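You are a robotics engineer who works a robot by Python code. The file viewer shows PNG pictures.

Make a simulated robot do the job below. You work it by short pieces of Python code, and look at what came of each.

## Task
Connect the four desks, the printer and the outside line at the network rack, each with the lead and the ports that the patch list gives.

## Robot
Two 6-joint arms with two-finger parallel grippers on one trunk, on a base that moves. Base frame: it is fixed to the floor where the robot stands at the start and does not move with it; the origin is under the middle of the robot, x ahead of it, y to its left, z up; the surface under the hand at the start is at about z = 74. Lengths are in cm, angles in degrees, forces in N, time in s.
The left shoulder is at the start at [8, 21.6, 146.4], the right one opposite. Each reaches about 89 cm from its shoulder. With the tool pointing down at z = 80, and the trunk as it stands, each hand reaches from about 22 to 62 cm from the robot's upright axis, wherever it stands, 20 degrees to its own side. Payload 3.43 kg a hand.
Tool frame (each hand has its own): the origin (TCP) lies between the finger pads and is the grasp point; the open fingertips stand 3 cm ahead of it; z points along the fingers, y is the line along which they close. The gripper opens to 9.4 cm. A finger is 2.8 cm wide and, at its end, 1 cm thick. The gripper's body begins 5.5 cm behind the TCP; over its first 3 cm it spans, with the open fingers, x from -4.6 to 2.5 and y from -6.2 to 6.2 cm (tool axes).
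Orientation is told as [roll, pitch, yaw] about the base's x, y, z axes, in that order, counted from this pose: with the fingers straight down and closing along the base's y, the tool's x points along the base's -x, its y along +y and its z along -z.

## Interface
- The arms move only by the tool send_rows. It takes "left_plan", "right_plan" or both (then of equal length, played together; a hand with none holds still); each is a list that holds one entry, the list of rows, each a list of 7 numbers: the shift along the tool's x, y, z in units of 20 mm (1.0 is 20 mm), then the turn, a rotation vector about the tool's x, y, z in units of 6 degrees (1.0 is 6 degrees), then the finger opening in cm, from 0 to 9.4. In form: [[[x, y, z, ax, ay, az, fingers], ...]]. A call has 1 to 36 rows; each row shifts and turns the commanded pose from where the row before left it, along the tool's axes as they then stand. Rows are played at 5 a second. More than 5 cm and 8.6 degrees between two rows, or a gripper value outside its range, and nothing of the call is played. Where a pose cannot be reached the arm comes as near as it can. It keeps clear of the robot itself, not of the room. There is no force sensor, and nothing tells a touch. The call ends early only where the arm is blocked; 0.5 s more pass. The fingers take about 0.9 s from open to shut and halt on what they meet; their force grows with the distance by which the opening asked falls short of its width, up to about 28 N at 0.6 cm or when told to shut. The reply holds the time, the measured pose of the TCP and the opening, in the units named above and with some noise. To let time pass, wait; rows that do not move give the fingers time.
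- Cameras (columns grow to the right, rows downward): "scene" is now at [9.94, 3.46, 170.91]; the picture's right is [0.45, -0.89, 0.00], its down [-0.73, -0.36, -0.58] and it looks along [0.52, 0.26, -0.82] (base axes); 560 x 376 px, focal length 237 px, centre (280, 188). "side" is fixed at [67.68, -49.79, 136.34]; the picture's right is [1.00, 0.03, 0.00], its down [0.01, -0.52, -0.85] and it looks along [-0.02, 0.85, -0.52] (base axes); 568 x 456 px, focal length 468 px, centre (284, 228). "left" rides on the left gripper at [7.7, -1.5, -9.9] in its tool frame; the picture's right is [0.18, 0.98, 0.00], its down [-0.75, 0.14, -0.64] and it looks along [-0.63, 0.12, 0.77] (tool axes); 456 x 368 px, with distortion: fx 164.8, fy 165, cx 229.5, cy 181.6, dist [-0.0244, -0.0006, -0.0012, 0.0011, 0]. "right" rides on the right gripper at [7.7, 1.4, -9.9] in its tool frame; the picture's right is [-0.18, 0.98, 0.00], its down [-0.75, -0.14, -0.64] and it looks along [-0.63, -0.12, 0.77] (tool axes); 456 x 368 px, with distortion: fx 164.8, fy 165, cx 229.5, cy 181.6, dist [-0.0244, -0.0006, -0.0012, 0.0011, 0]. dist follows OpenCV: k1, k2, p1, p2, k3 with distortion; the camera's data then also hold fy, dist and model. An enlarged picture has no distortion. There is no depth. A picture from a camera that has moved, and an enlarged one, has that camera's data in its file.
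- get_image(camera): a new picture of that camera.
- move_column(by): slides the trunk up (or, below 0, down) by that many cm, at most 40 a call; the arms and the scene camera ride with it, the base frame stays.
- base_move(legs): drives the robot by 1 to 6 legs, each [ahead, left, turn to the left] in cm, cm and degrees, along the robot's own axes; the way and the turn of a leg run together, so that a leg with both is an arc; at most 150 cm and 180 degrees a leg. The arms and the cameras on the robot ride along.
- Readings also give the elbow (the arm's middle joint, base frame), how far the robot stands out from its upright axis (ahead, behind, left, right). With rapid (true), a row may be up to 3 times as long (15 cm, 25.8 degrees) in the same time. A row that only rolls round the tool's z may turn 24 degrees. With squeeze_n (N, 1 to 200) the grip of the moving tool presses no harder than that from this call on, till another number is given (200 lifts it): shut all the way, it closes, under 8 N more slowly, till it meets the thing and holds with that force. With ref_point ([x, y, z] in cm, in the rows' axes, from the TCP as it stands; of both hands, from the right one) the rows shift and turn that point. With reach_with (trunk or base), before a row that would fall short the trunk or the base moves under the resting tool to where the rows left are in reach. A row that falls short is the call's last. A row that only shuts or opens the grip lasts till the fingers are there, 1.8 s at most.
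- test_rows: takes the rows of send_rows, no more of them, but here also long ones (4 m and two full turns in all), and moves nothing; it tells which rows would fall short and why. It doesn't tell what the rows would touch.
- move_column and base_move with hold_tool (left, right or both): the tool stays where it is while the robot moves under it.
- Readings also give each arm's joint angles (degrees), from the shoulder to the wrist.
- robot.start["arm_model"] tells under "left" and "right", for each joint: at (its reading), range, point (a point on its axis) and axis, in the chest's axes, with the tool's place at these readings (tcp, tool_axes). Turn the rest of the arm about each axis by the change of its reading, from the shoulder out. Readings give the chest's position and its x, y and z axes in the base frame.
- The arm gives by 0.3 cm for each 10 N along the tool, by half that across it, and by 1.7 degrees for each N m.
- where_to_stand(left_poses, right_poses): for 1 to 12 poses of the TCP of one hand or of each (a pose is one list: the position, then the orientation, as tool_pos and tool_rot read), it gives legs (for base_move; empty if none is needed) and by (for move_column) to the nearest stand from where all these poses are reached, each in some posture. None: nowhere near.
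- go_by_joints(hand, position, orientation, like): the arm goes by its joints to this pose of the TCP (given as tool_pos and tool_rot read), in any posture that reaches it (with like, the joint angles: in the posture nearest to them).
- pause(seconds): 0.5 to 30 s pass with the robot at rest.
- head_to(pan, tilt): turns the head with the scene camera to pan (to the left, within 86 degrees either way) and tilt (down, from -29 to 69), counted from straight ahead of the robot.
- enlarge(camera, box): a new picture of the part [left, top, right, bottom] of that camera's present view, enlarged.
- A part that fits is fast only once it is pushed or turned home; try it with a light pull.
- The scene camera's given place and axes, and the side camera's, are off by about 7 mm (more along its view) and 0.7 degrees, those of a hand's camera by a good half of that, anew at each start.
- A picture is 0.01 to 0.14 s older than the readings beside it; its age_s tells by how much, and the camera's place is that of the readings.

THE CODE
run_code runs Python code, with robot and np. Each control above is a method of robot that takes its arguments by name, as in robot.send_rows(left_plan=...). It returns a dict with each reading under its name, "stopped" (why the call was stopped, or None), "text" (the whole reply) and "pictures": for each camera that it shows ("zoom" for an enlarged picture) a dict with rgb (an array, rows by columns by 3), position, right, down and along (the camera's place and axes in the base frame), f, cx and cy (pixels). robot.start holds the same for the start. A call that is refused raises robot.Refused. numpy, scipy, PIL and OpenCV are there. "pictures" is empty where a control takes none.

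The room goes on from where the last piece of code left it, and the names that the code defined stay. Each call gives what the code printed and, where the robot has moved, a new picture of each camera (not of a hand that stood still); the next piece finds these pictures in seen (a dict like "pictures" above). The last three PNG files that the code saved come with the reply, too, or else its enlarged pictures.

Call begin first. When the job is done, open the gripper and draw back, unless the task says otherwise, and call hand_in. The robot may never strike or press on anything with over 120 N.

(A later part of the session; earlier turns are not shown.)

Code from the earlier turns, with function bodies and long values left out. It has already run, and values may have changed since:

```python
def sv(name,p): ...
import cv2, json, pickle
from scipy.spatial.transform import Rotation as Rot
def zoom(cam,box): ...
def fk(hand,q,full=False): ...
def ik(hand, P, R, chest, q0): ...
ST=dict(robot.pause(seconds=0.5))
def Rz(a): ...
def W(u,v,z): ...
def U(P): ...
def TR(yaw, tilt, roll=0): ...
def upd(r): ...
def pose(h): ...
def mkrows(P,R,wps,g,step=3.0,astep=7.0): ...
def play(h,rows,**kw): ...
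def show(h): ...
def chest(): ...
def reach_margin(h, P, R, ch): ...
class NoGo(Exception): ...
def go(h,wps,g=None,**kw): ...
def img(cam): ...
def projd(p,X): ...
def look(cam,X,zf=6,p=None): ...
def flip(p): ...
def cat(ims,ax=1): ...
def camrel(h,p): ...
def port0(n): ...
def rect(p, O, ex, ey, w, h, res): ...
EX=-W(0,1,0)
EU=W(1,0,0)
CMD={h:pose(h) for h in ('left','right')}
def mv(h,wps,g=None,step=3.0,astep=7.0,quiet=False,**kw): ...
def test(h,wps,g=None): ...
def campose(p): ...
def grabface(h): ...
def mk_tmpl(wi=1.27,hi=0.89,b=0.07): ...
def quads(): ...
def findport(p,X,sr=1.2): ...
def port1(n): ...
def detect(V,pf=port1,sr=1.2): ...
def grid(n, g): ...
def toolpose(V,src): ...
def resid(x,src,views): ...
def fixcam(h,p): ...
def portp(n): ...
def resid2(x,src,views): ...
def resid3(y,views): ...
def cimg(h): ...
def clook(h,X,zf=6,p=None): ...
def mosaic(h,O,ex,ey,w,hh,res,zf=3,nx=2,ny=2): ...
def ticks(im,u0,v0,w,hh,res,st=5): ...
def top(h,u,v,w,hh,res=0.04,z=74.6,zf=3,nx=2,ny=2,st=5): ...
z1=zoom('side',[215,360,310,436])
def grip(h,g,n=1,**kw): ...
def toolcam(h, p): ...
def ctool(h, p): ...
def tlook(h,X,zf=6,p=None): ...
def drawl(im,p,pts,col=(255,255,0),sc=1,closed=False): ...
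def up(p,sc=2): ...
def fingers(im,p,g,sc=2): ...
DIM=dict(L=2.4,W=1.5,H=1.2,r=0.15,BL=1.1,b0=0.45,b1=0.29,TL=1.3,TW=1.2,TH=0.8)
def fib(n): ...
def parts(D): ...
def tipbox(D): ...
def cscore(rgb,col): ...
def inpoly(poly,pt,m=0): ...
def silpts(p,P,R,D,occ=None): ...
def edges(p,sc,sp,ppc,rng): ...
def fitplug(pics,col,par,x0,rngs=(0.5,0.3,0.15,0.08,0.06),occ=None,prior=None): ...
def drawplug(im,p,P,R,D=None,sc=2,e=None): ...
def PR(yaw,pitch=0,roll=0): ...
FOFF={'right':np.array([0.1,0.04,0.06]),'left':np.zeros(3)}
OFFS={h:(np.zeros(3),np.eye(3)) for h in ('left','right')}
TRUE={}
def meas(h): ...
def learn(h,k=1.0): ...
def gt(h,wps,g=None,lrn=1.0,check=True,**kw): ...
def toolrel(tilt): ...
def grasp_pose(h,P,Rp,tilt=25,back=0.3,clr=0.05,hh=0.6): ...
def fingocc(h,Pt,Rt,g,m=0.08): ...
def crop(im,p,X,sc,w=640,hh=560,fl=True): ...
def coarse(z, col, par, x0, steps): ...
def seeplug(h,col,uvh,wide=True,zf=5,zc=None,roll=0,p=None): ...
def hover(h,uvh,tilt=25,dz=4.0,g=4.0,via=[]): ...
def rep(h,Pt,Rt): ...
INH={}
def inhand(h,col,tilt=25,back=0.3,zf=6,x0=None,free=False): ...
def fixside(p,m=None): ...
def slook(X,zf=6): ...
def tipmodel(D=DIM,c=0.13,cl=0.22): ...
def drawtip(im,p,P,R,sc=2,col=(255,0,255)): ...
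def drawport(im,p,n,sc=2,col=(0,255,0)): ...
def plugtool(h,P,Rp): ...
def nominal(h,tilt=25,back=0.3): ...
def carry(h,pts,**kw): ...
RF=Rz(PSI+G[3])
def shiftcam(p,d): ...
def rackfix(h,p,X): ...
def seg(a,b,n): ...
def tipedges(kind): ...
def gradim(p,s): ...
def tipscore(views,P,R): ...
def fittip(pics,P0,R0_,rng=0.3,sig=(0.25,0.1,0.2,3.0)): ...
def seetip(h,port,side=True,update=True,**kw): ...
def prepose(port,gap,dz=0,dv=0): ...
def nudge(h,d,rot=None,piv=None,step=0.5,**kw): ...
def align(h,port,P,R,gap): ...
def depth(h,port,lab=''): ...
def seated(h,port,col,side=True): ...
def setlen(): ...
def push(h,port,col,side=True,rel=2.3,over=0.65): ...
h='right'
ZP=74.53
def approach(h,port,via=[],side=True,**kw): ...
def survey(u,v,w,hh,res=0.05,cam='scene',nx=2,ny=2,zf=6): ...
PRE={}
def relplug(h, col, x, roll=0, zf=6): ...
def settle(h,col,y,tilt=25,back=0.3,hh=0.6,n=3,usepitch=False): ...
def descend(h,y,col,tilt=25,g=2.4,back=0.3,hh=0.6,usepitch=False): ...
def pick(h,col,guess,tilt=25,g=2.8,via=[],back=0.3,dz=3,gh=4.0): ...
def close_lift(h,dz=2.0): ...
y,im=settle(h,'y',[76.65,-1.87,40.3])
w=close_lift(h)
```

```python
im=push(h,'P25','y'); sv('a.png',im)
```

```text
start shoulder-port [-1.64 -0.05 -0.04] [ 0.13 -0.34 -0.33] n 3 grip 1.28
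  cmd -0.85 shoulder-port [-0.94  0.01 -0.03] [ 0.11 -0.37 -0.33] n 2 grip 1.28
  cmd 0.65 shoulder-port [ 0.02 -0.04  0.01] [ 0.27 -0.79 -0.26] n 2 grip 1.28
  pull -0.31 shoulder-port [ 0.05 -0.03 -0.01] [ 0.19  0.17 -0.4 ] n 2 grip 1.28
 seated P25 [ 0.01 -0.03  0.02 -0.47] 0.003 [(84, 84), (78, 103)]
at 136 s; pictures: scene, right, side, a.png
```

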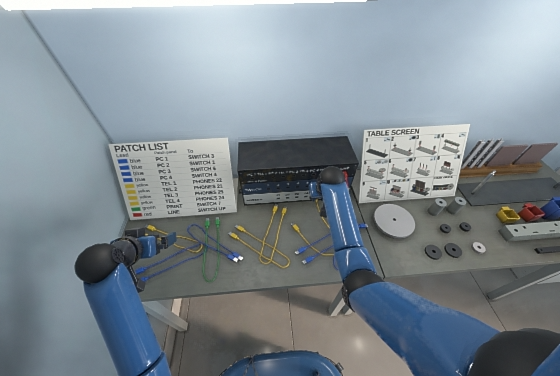

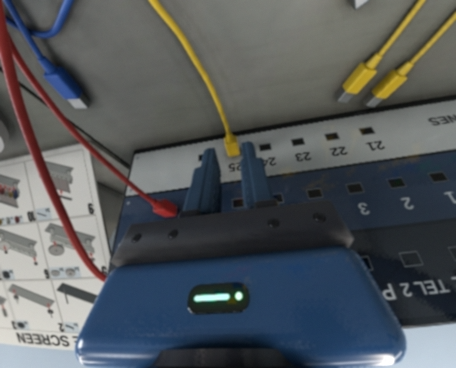

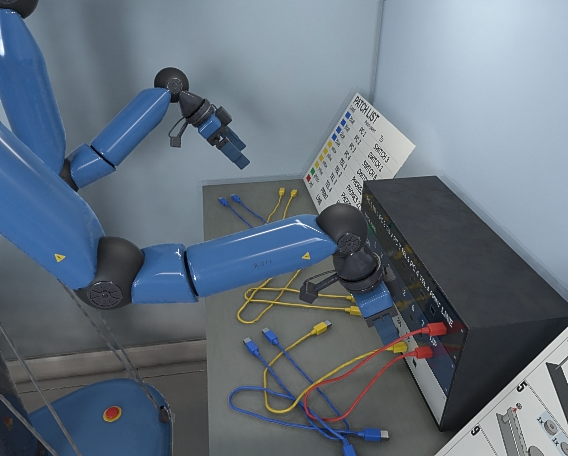

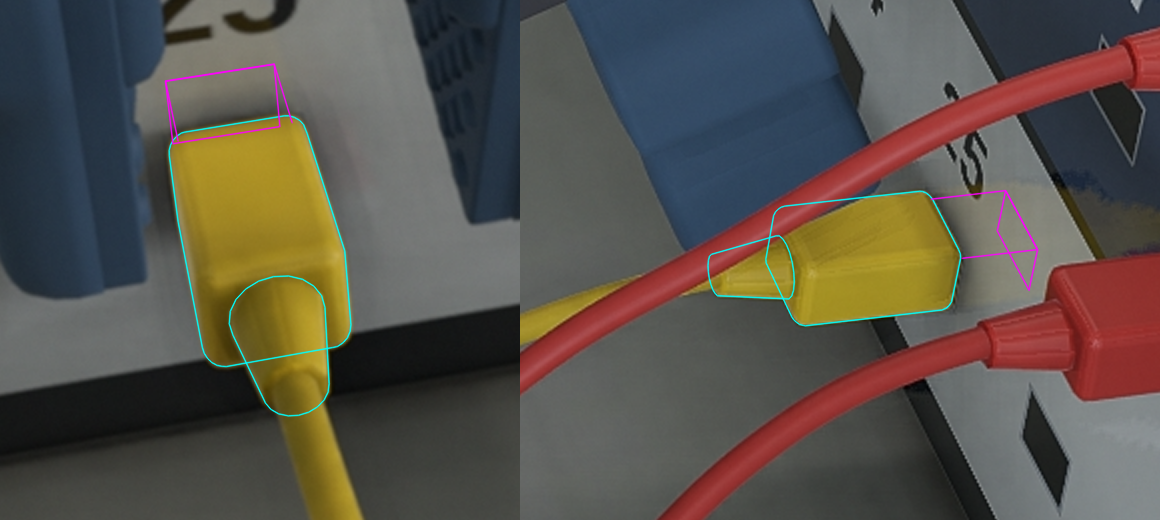

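```python
def rise(h,z,u=None,v=None):
    P,R=CMD[h]; P=P-OFFS[h][0]; R=OFFS[h][1].T@R; q=U(P)
    return (W(q[0] if u is None else u,q[1] if v is None else v,z),R)
y,im,ok=pick(h,'y',[83.25,5.0,-20],g=2.4,back=0.4,via=[rise(h,84,79,0)]); sv('a.png',im)
```

```text
plug [ 83.33   4.93 -20.32] 0.005 [(89, 89)] | free [ 83.25   4.96 -20.42  74.6    0.17   0.17] 0.004
  plug [ 83.39   4.93 -20.03  74.42   1.37   0.64] 0.001 [(81, 81)] err [ 0.02 -0.08 -0.14] yaw 0.7
  plug [ 83.4    4.97 -19.97  74.49   1.57   0.61] 0.001 [(81, 81)] err [ 0.01 -0.02 -0.07] yaw 0.6
at 141 s; pictures: scene, right, side, a.png
```

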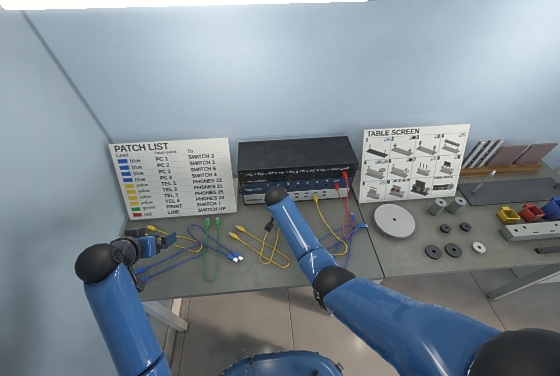

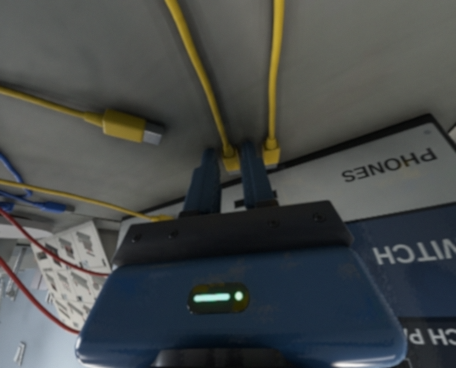

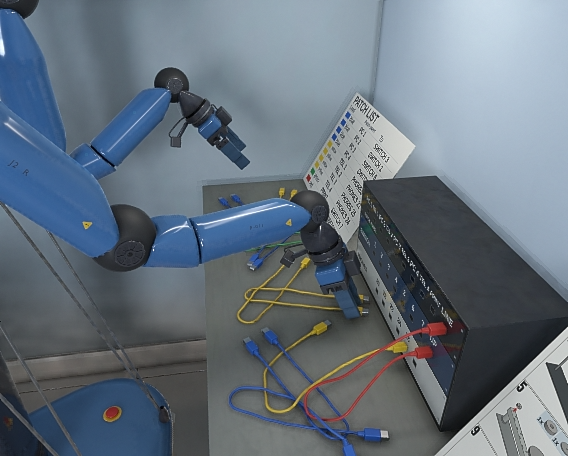

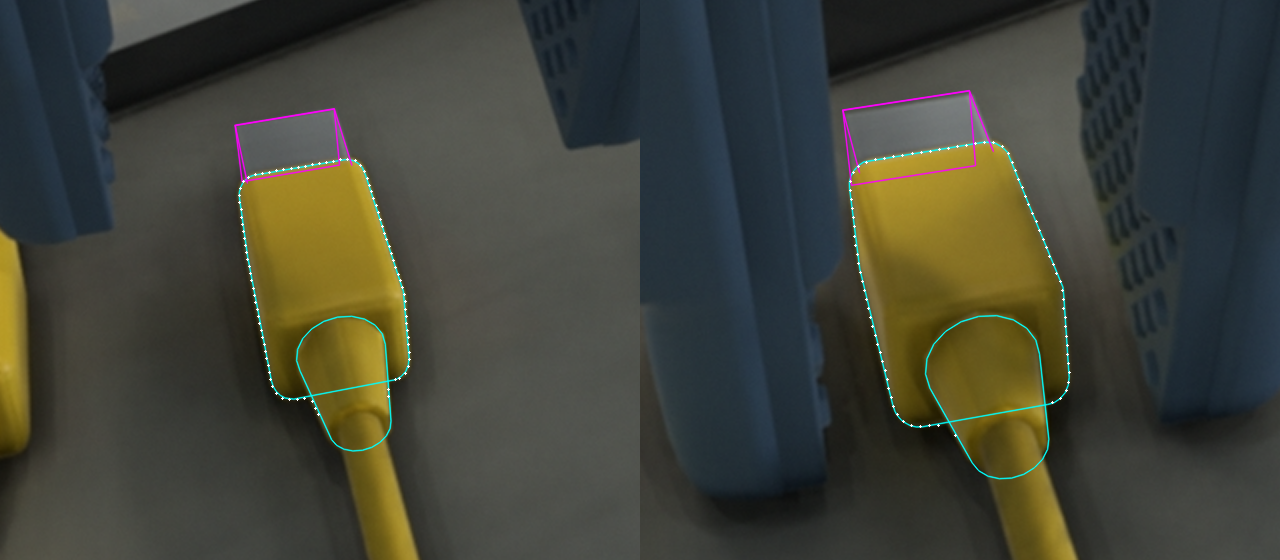

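```python
w=close_lift(h)
if 1.2<w<1.35:
    im2=approach(h,'P24',via=[(82,3,79,-15),(82,-3.8,79,-5)]); sv('b.png',im2)
```

```text
grip 1.3
 ports 3 0.09 camfix [ 0.17 -0.02 -0.02] | fit [-0.13 -0.01  0.01  0.06] 50.4 | tip-port [-0.99  0.16  0.08] yaw,pitch,roll [-0.23 -0.09 -0.06]
 ports 4 0.11 camfix [ 0.15 -0.06 -0.03] | fit [-0.08 -0.01 -0.01 -0.05] 56.5 | tip-port [-0.38 -0.04  0.01] yaw,pitch,roll [-0.27 -0.2  -0.06]
at 145 s; pictures: scene, right, side, b.png
```

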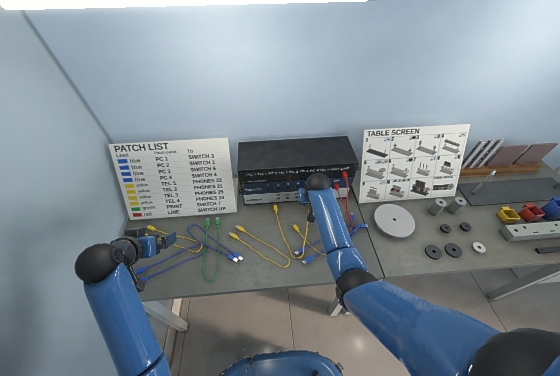

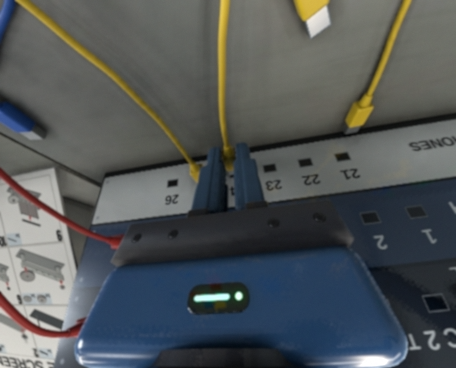

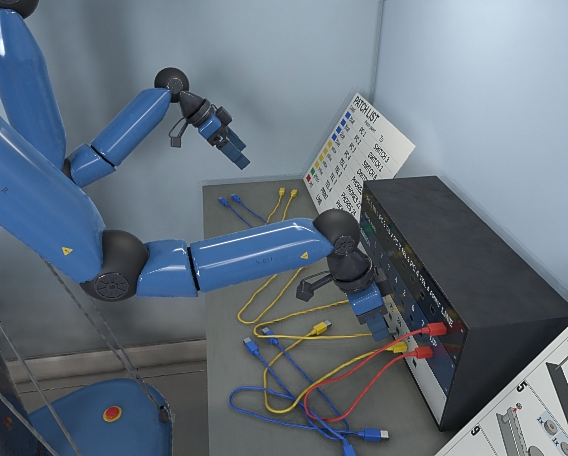

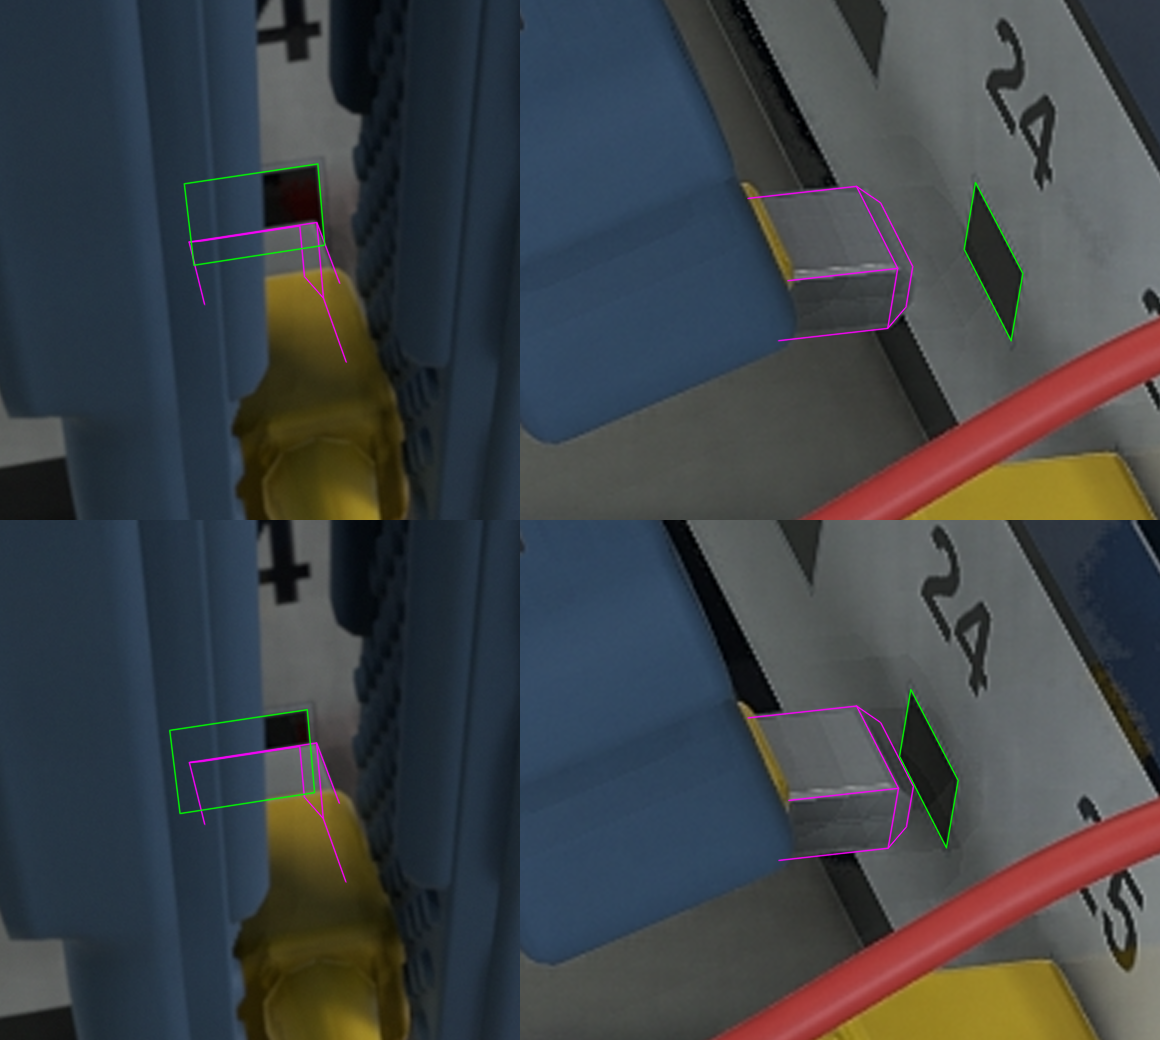

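```python
im=push(h,'P24','y',rel=2.1); sv('a.png',im)
gt(h,[rise(h,90,76,0),(W(64,8,92),TR(0,24))],g=9.0)
im,_=top(h,70,8,50,34,0.05,z=74.6,zf=2.6,nx=3,ny=2); sv('b.png',im)
```

```text
start shoulder-port [-1.73 -0.04  0.02] [-0.27 -0.2  -0.06] n 4 grip 1.3
  cmd -0.85 shoulder-port [-1.03 -0.03  0.01] [-0.15 -0.1   0.01] n 3 grip 1.3
  cmd 0.65 shoulder-port [ 0.01 -0.03 -0.  ] [-0.21 -0.82 -0.03] n 3 grip 1.3
  pull -0.32 shoulder-port [ 0.01 -0.04 -0.01] [-0.12  0.24  0.  ] n 3 grip 1.3
 seated P24 [ 0.02 -0.01  0.02 -1.38] 0.003 [(84, 84), (103, 103)]
at 156 s; pictures: scene, right, side, a.png, b.png
```

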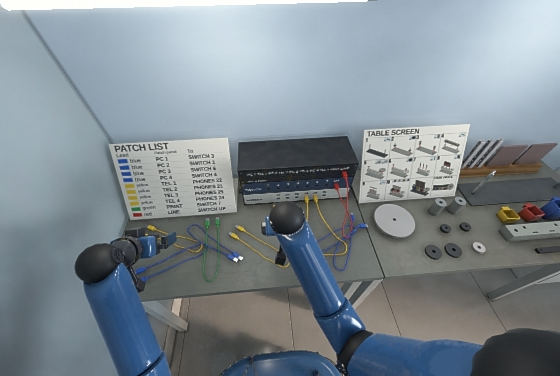

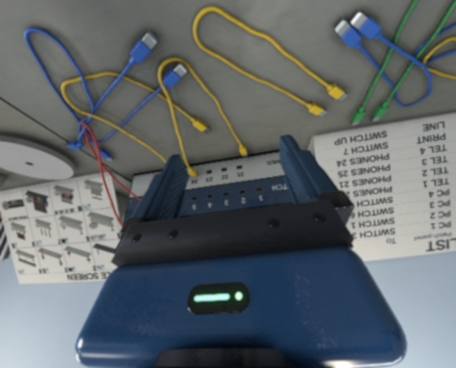

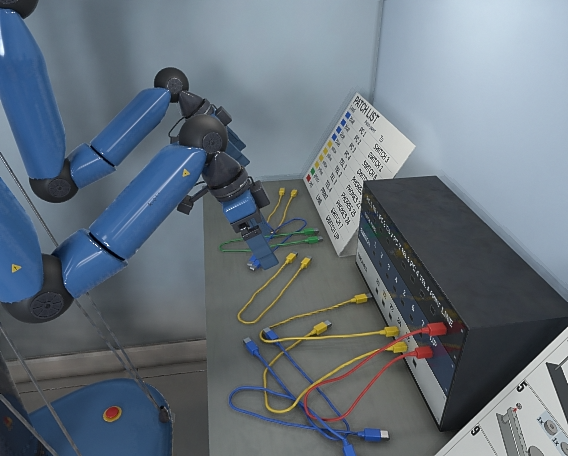

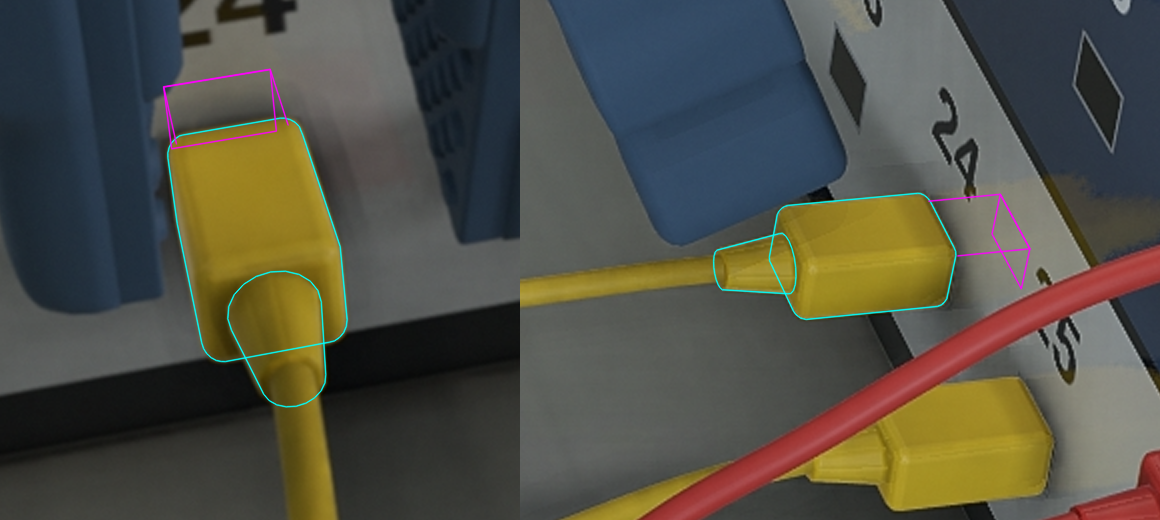

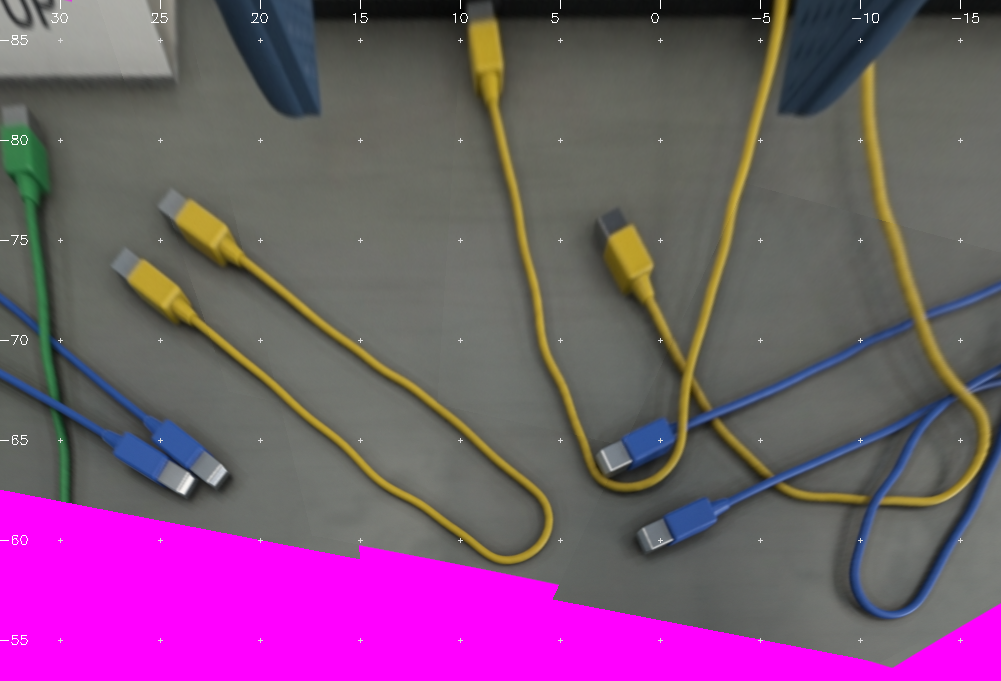

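```python
def resync():
    for hh in ('left','right'):
        P,R,p=meas(hh); o,dR=OFFS[hh]; CMD[hh]=(P+o,dR@R)
r=upd(robot.base_move(legs=[[0,8,0]])); print(r['robot x, y, heading'],r['stands out'],U(chest()[0])); resync()
gt('left',[(W(56,50,100),TR(0,40))])
gt(h,[(W(64,30,91),TR(15,22))],g=9.0)
im,_=top(h,70,40,48,34,0.045,z=74.6,zf=3,nx=3,ny=3); sv('b.png',im)
z1=zoom('side',[225,205,320,281]); sv('a.png',cv2.resize(z1['rgb'],None,fx=2,fy=2,interpolation=cv2.INTER_CUBIC))
```

```text
[12.1, 22.51, 10.8] [50.9, 39.3, 38.5, 32.8] [ 15.55  20.   130.35]
Traceback (most recent call last):
  File "code46", line 6, in <module>
    gt('left',[(W(56,50,100),TR(0,40))])
    ~~^^^^^^^^^^^^^^^^^^^^^^^^^^^^^^^^^^
  File "code23", line 16, in gt
    (go if check else mv)(h,w,g,quiet=True,**kw)
    ~~~~~~~~~~~~~~~~~~~~~^^^^^^^^^^^^^^^^^^^^^^^
  File "code9", line 5, in go
    if 'every row is in reach' not in t['text']: raise NoGo(t['text'])
                                                 ^^^^^^^^^^^^^^^^^^^^^
NoGo: left hand would fall short: row 2 (row 2: joint 3 at its end (1 is at the shoulder); short by 1.3 cm and 0.0 degrees; the last pose is in reach with the trunk moved by 5.0 cm; with reach_with the robot looks for a place from which the rows are in reach)
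at 158 s; pictures: scene, right, left, side
```

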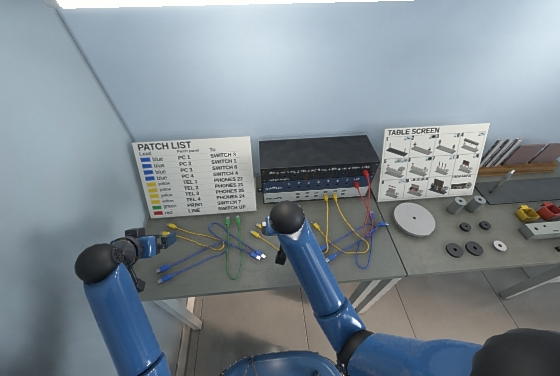

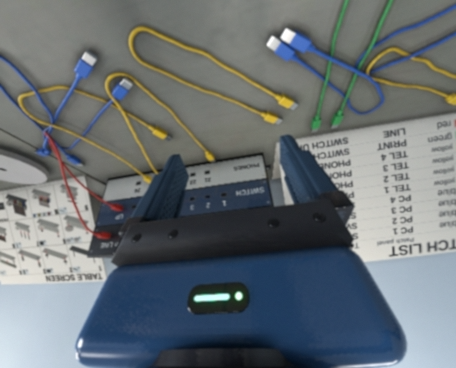

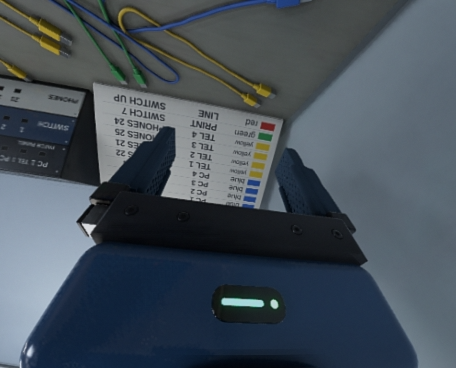

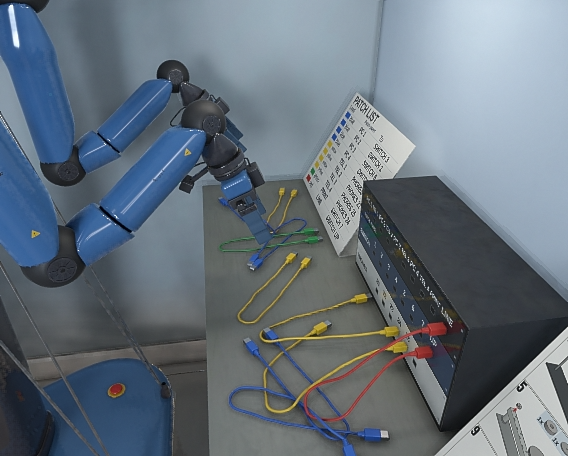

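```python
show('left')
gt(h,[(W(65,30,90),TR(15,22))],g=9.0)
im,_=top(h,70,42,46,34,0.045,z=74.6,zf=3,nx=3,ny=3); sv('b.png',im)
im,_=top('left',70,42,46,34,0.045,z=74.6,zf=3,nx=3,ny=2); sv('c.png',im)
```

```text
left uvz [62.13 52.9  94.21] rpy [ -0.2 -40.1   0.4] g 9.42 q [23.1, -5.9, 0.0, 132.3, 14.9, -88.8, -18.5]
at 159 s; pictures: scene, right, side, b.png, c.png
```

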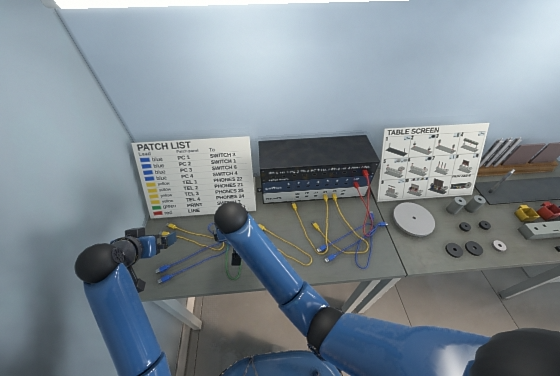

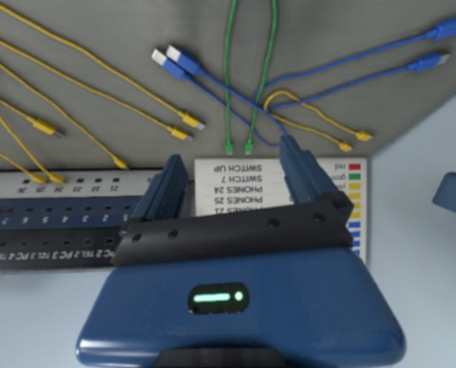

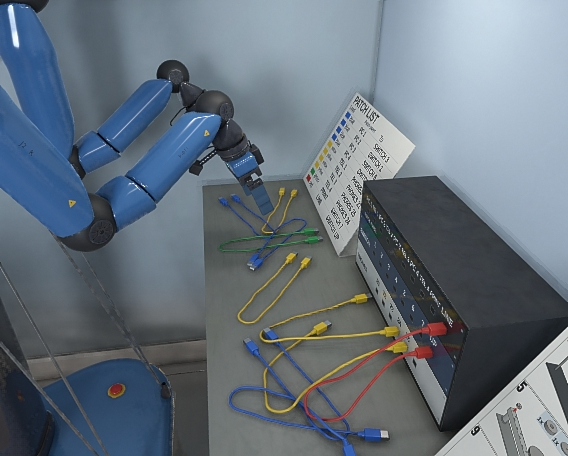

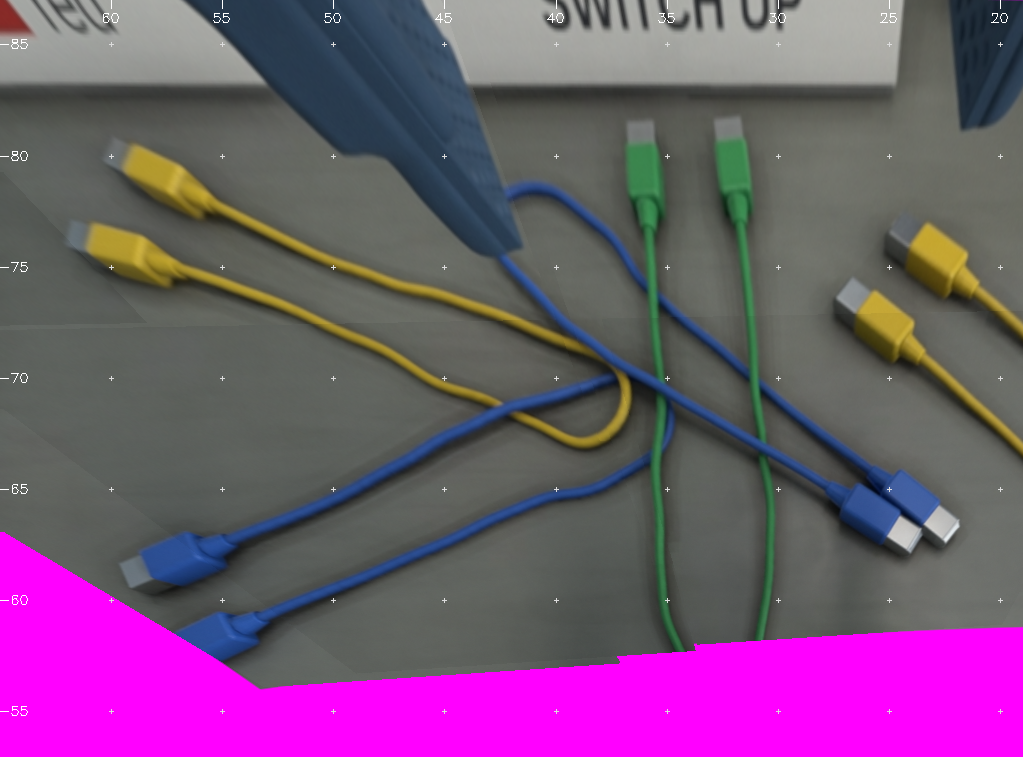

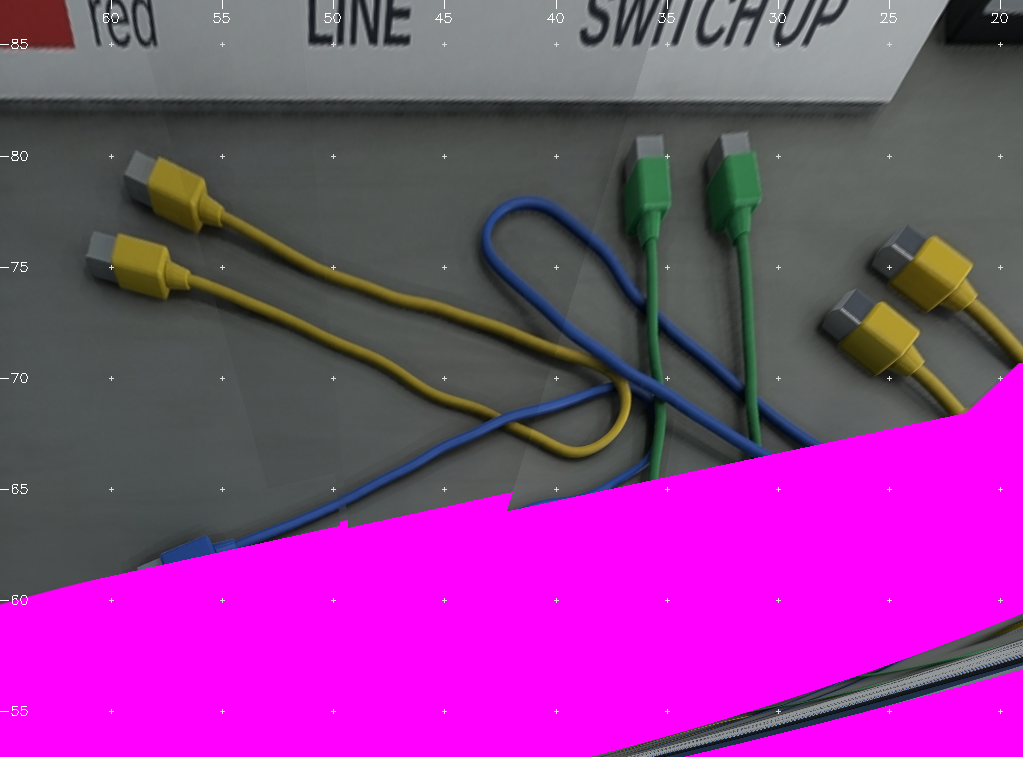

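```python
y,im,ok=pick(h,'g',[80.4,32.1,5],g=2.6,back=0.4); sv('a.png',im)
if ok:
    w=close_lift(h)
    carry(h,[(79,31,84,5),(79,28,92,0)],step=1.5)
    sv('b.png',zoom('side',[200,150,380,300]))
```

```text
plug [80.31 32.22  7.25] 0.005 [(90, 90)] | free [80.26 32.22  6.99 74.54 -1.83  0.46] 0.004
  plug [80.32 32.07  7.33 74.31 -0.84  0.43] 0.002 [(77, 80)] err [-0.    0.01 -0.1 ] yaw 0.0
  plug [80.31 32.07  7.2  74.33 -0.83  0.27] 0.002 [(77, 79)] err [-0.02  0.01 -0.08] yaw -0.1
 grip 1.28
at 168 s; pictures: scene, right, side, a.png, b.png
```

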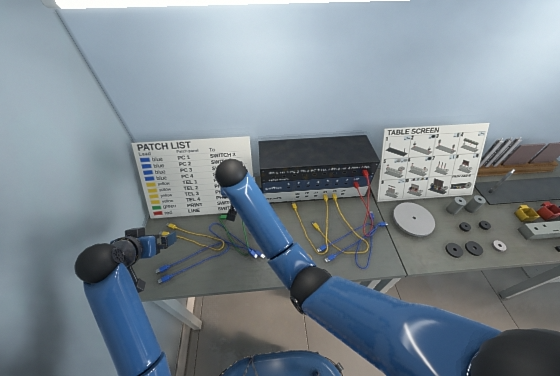

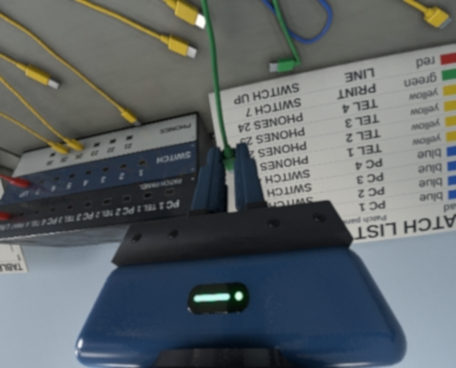

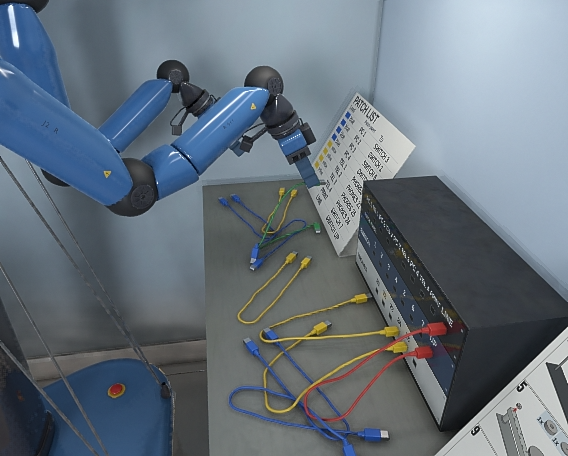

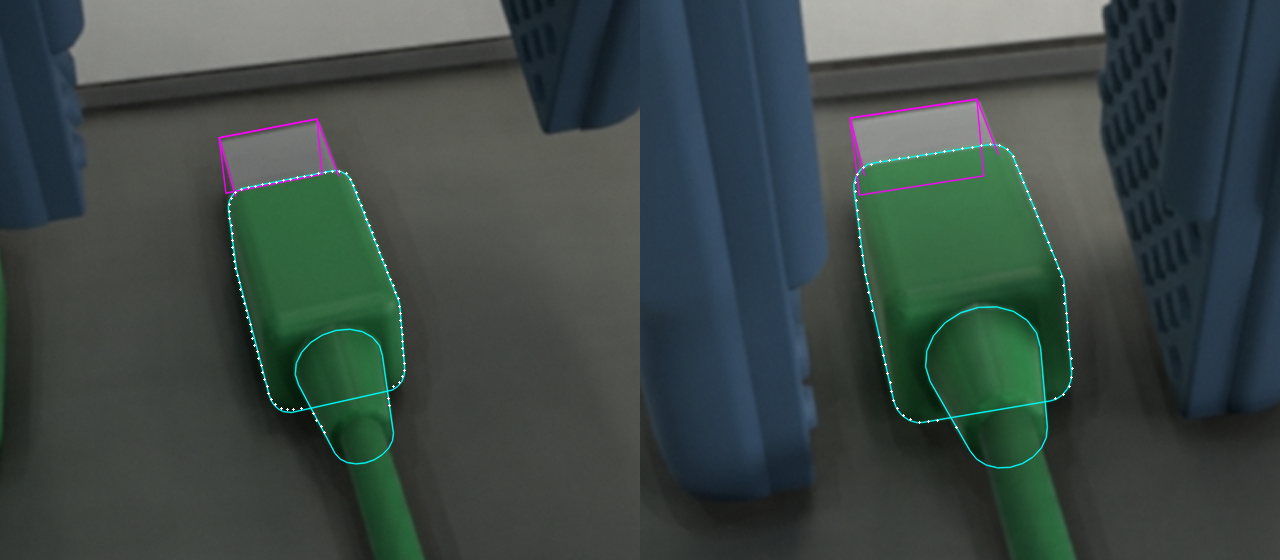

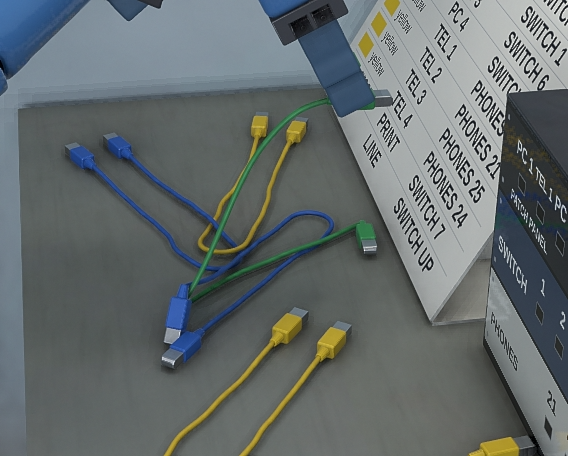

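```python
carry(h,[(80,25,99,0,10)],step=1.0)
sv('a.png',zoom('side',[200,140,360,290])); 
r=upd(robot.head_to(pan=8,tilt=52)); sv('b.png',look('scene',W(72,32,78),5))
```

```text
at 172 s; pictures: scene, right, side, a.png, b.png
```

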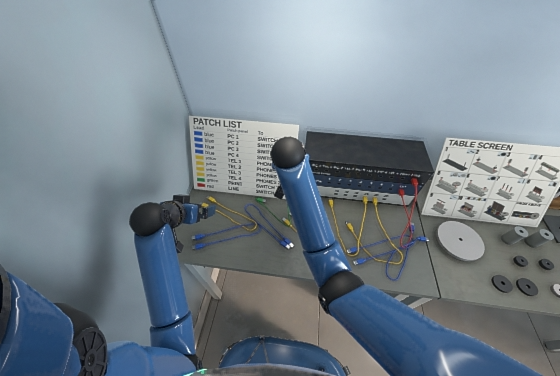

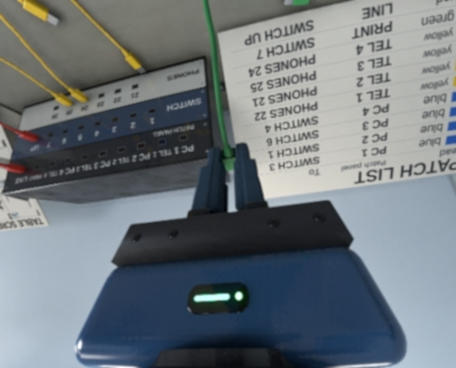

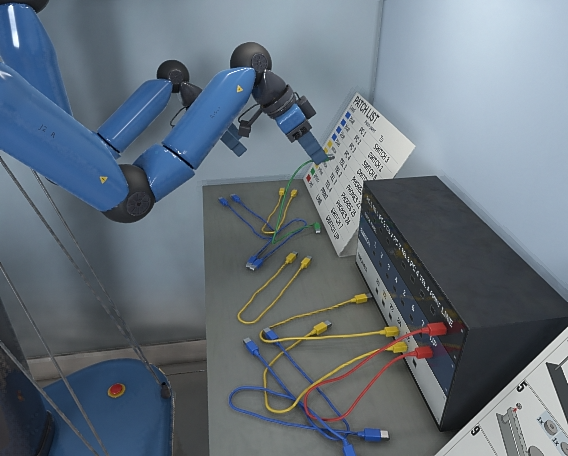

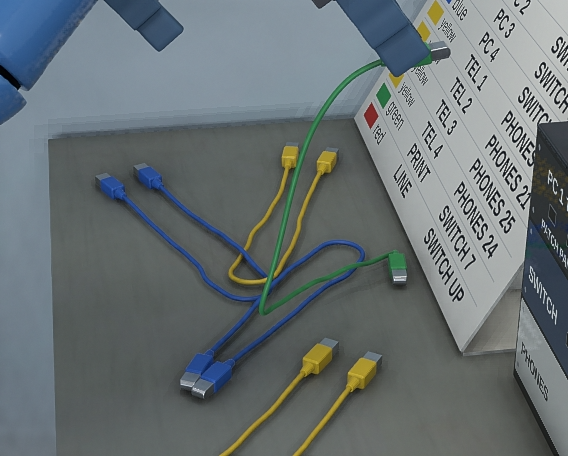

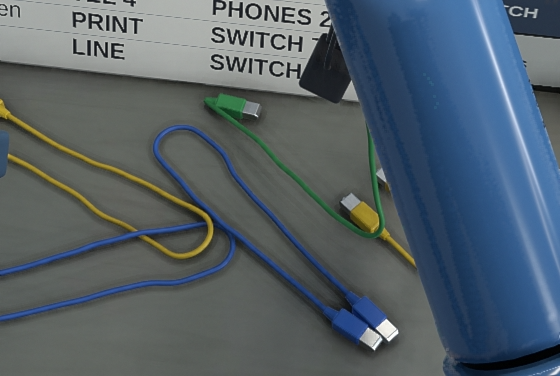

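```python
r=upd(robot.head_to(pan=-8,tilt=52))
carry(h,[(76,15,101,0,12),(76,-4,100,0,12)],step=1.5)
sv('a.png',zoom('side',[220,150,440,380])); 
sv('b.png',look('scene',W(74,16,78),4))
```

```text
at 178 s; pictures: scene, right, side, a.png, b.png
```

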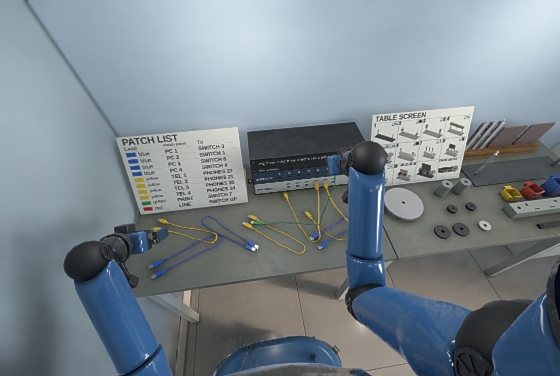

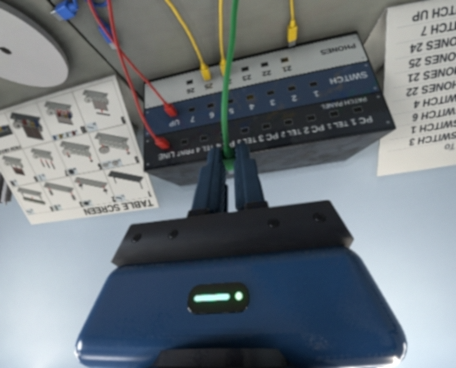

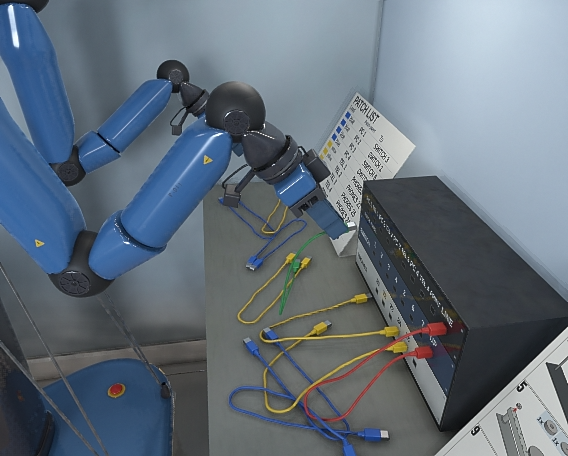

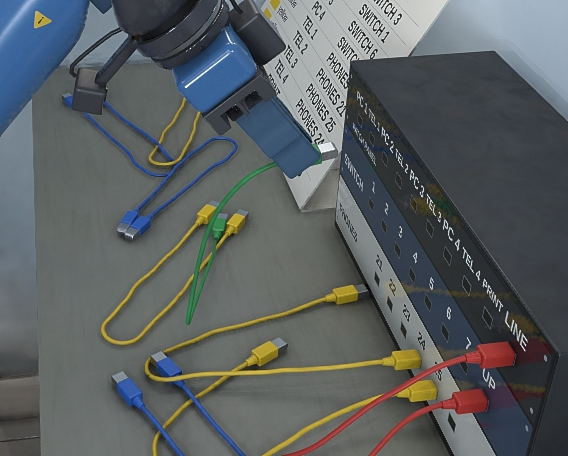

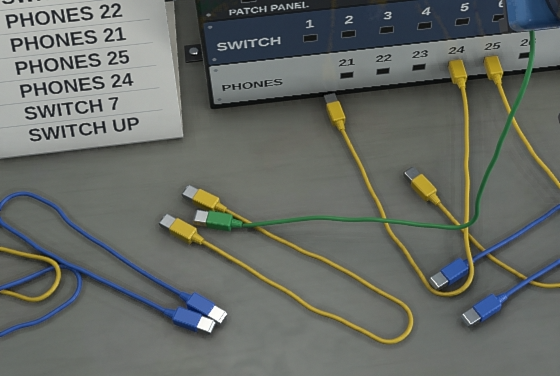

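```python
carry(h,[(81,-12,101,0,12)],step=1.5)
sv('a.png',look('scene',W(74,10,78),4))
```

```text
at 182 s; pictures: scene, right, side, a.png
```

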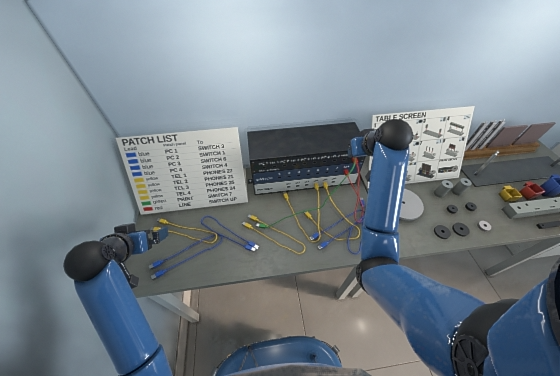

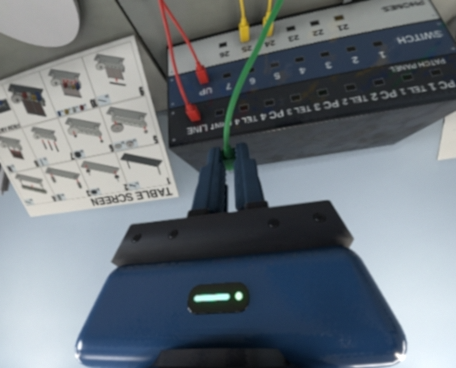

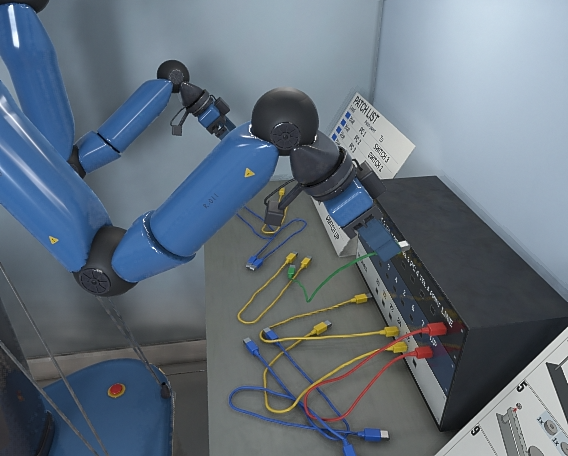

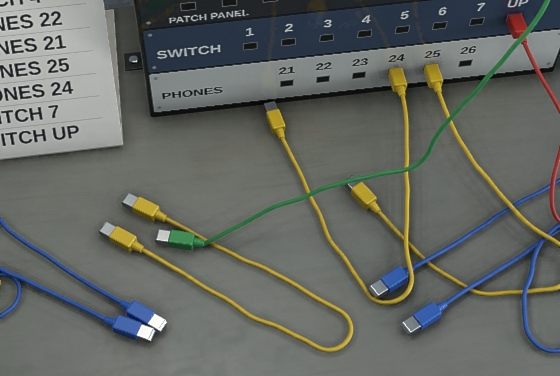

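```python
carry(h,[(81,-11,108,0,22)],step=1.0)
sv('a.png',look('scene',W(74,10,78),4))
```

```text
at 184 s; pictures: scene, right, side, a.png
```

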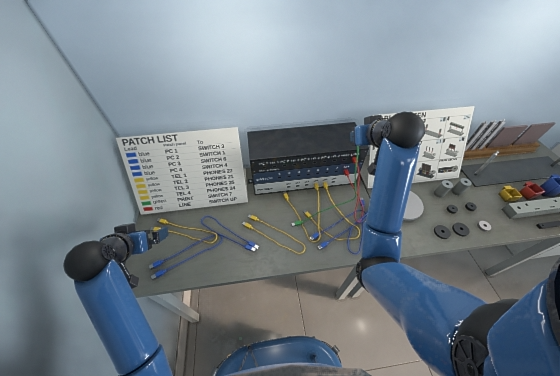

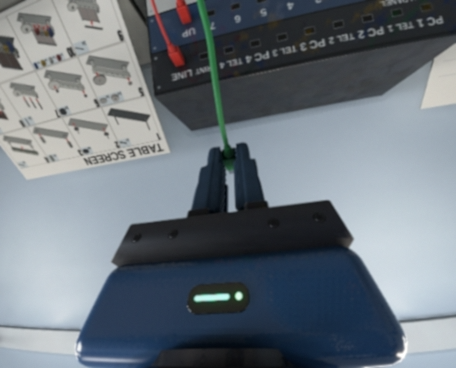

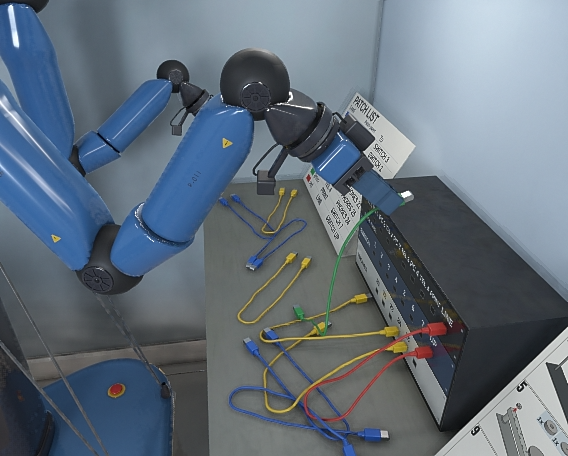

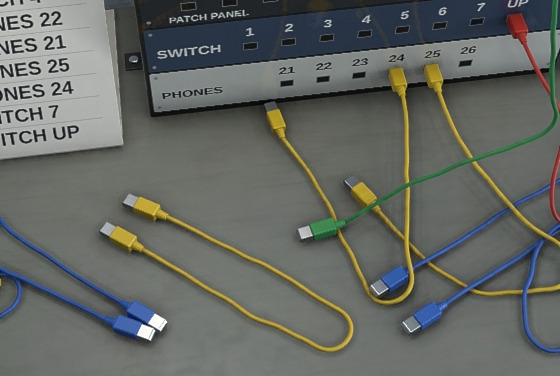

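```python
im2=approach(h,'S7',via=[(80,-9.5,98,0,10),(80.5,-9,88,0,0),(82,-10.5,84,0,0)]); sv('b.png',im2)
sv('a.png',look('scene',W(74,5,78),4))
```

```text
ports 4 0.07 camfix [ 0.02 -0.04 -0.01] | fit [-0.16  0.01  0.04 -0.28] 45.0 | tip-port [-1.23  0.01  0.01] yaw,pitch,roll [-0.04 -0.29 -0.02]
 ports 4 0.05 camfix [ 0.   -0.03 -0.  ] | fit [-0.11 -0.01  0.01  0.05] 50.7 | tip-port [-0.45 -0.02 -0.05] yaw,pitch,roll [-0.12 -0.06 -0.02]
at 190 s; pictures: scene, right, side, b.png, a.png
```

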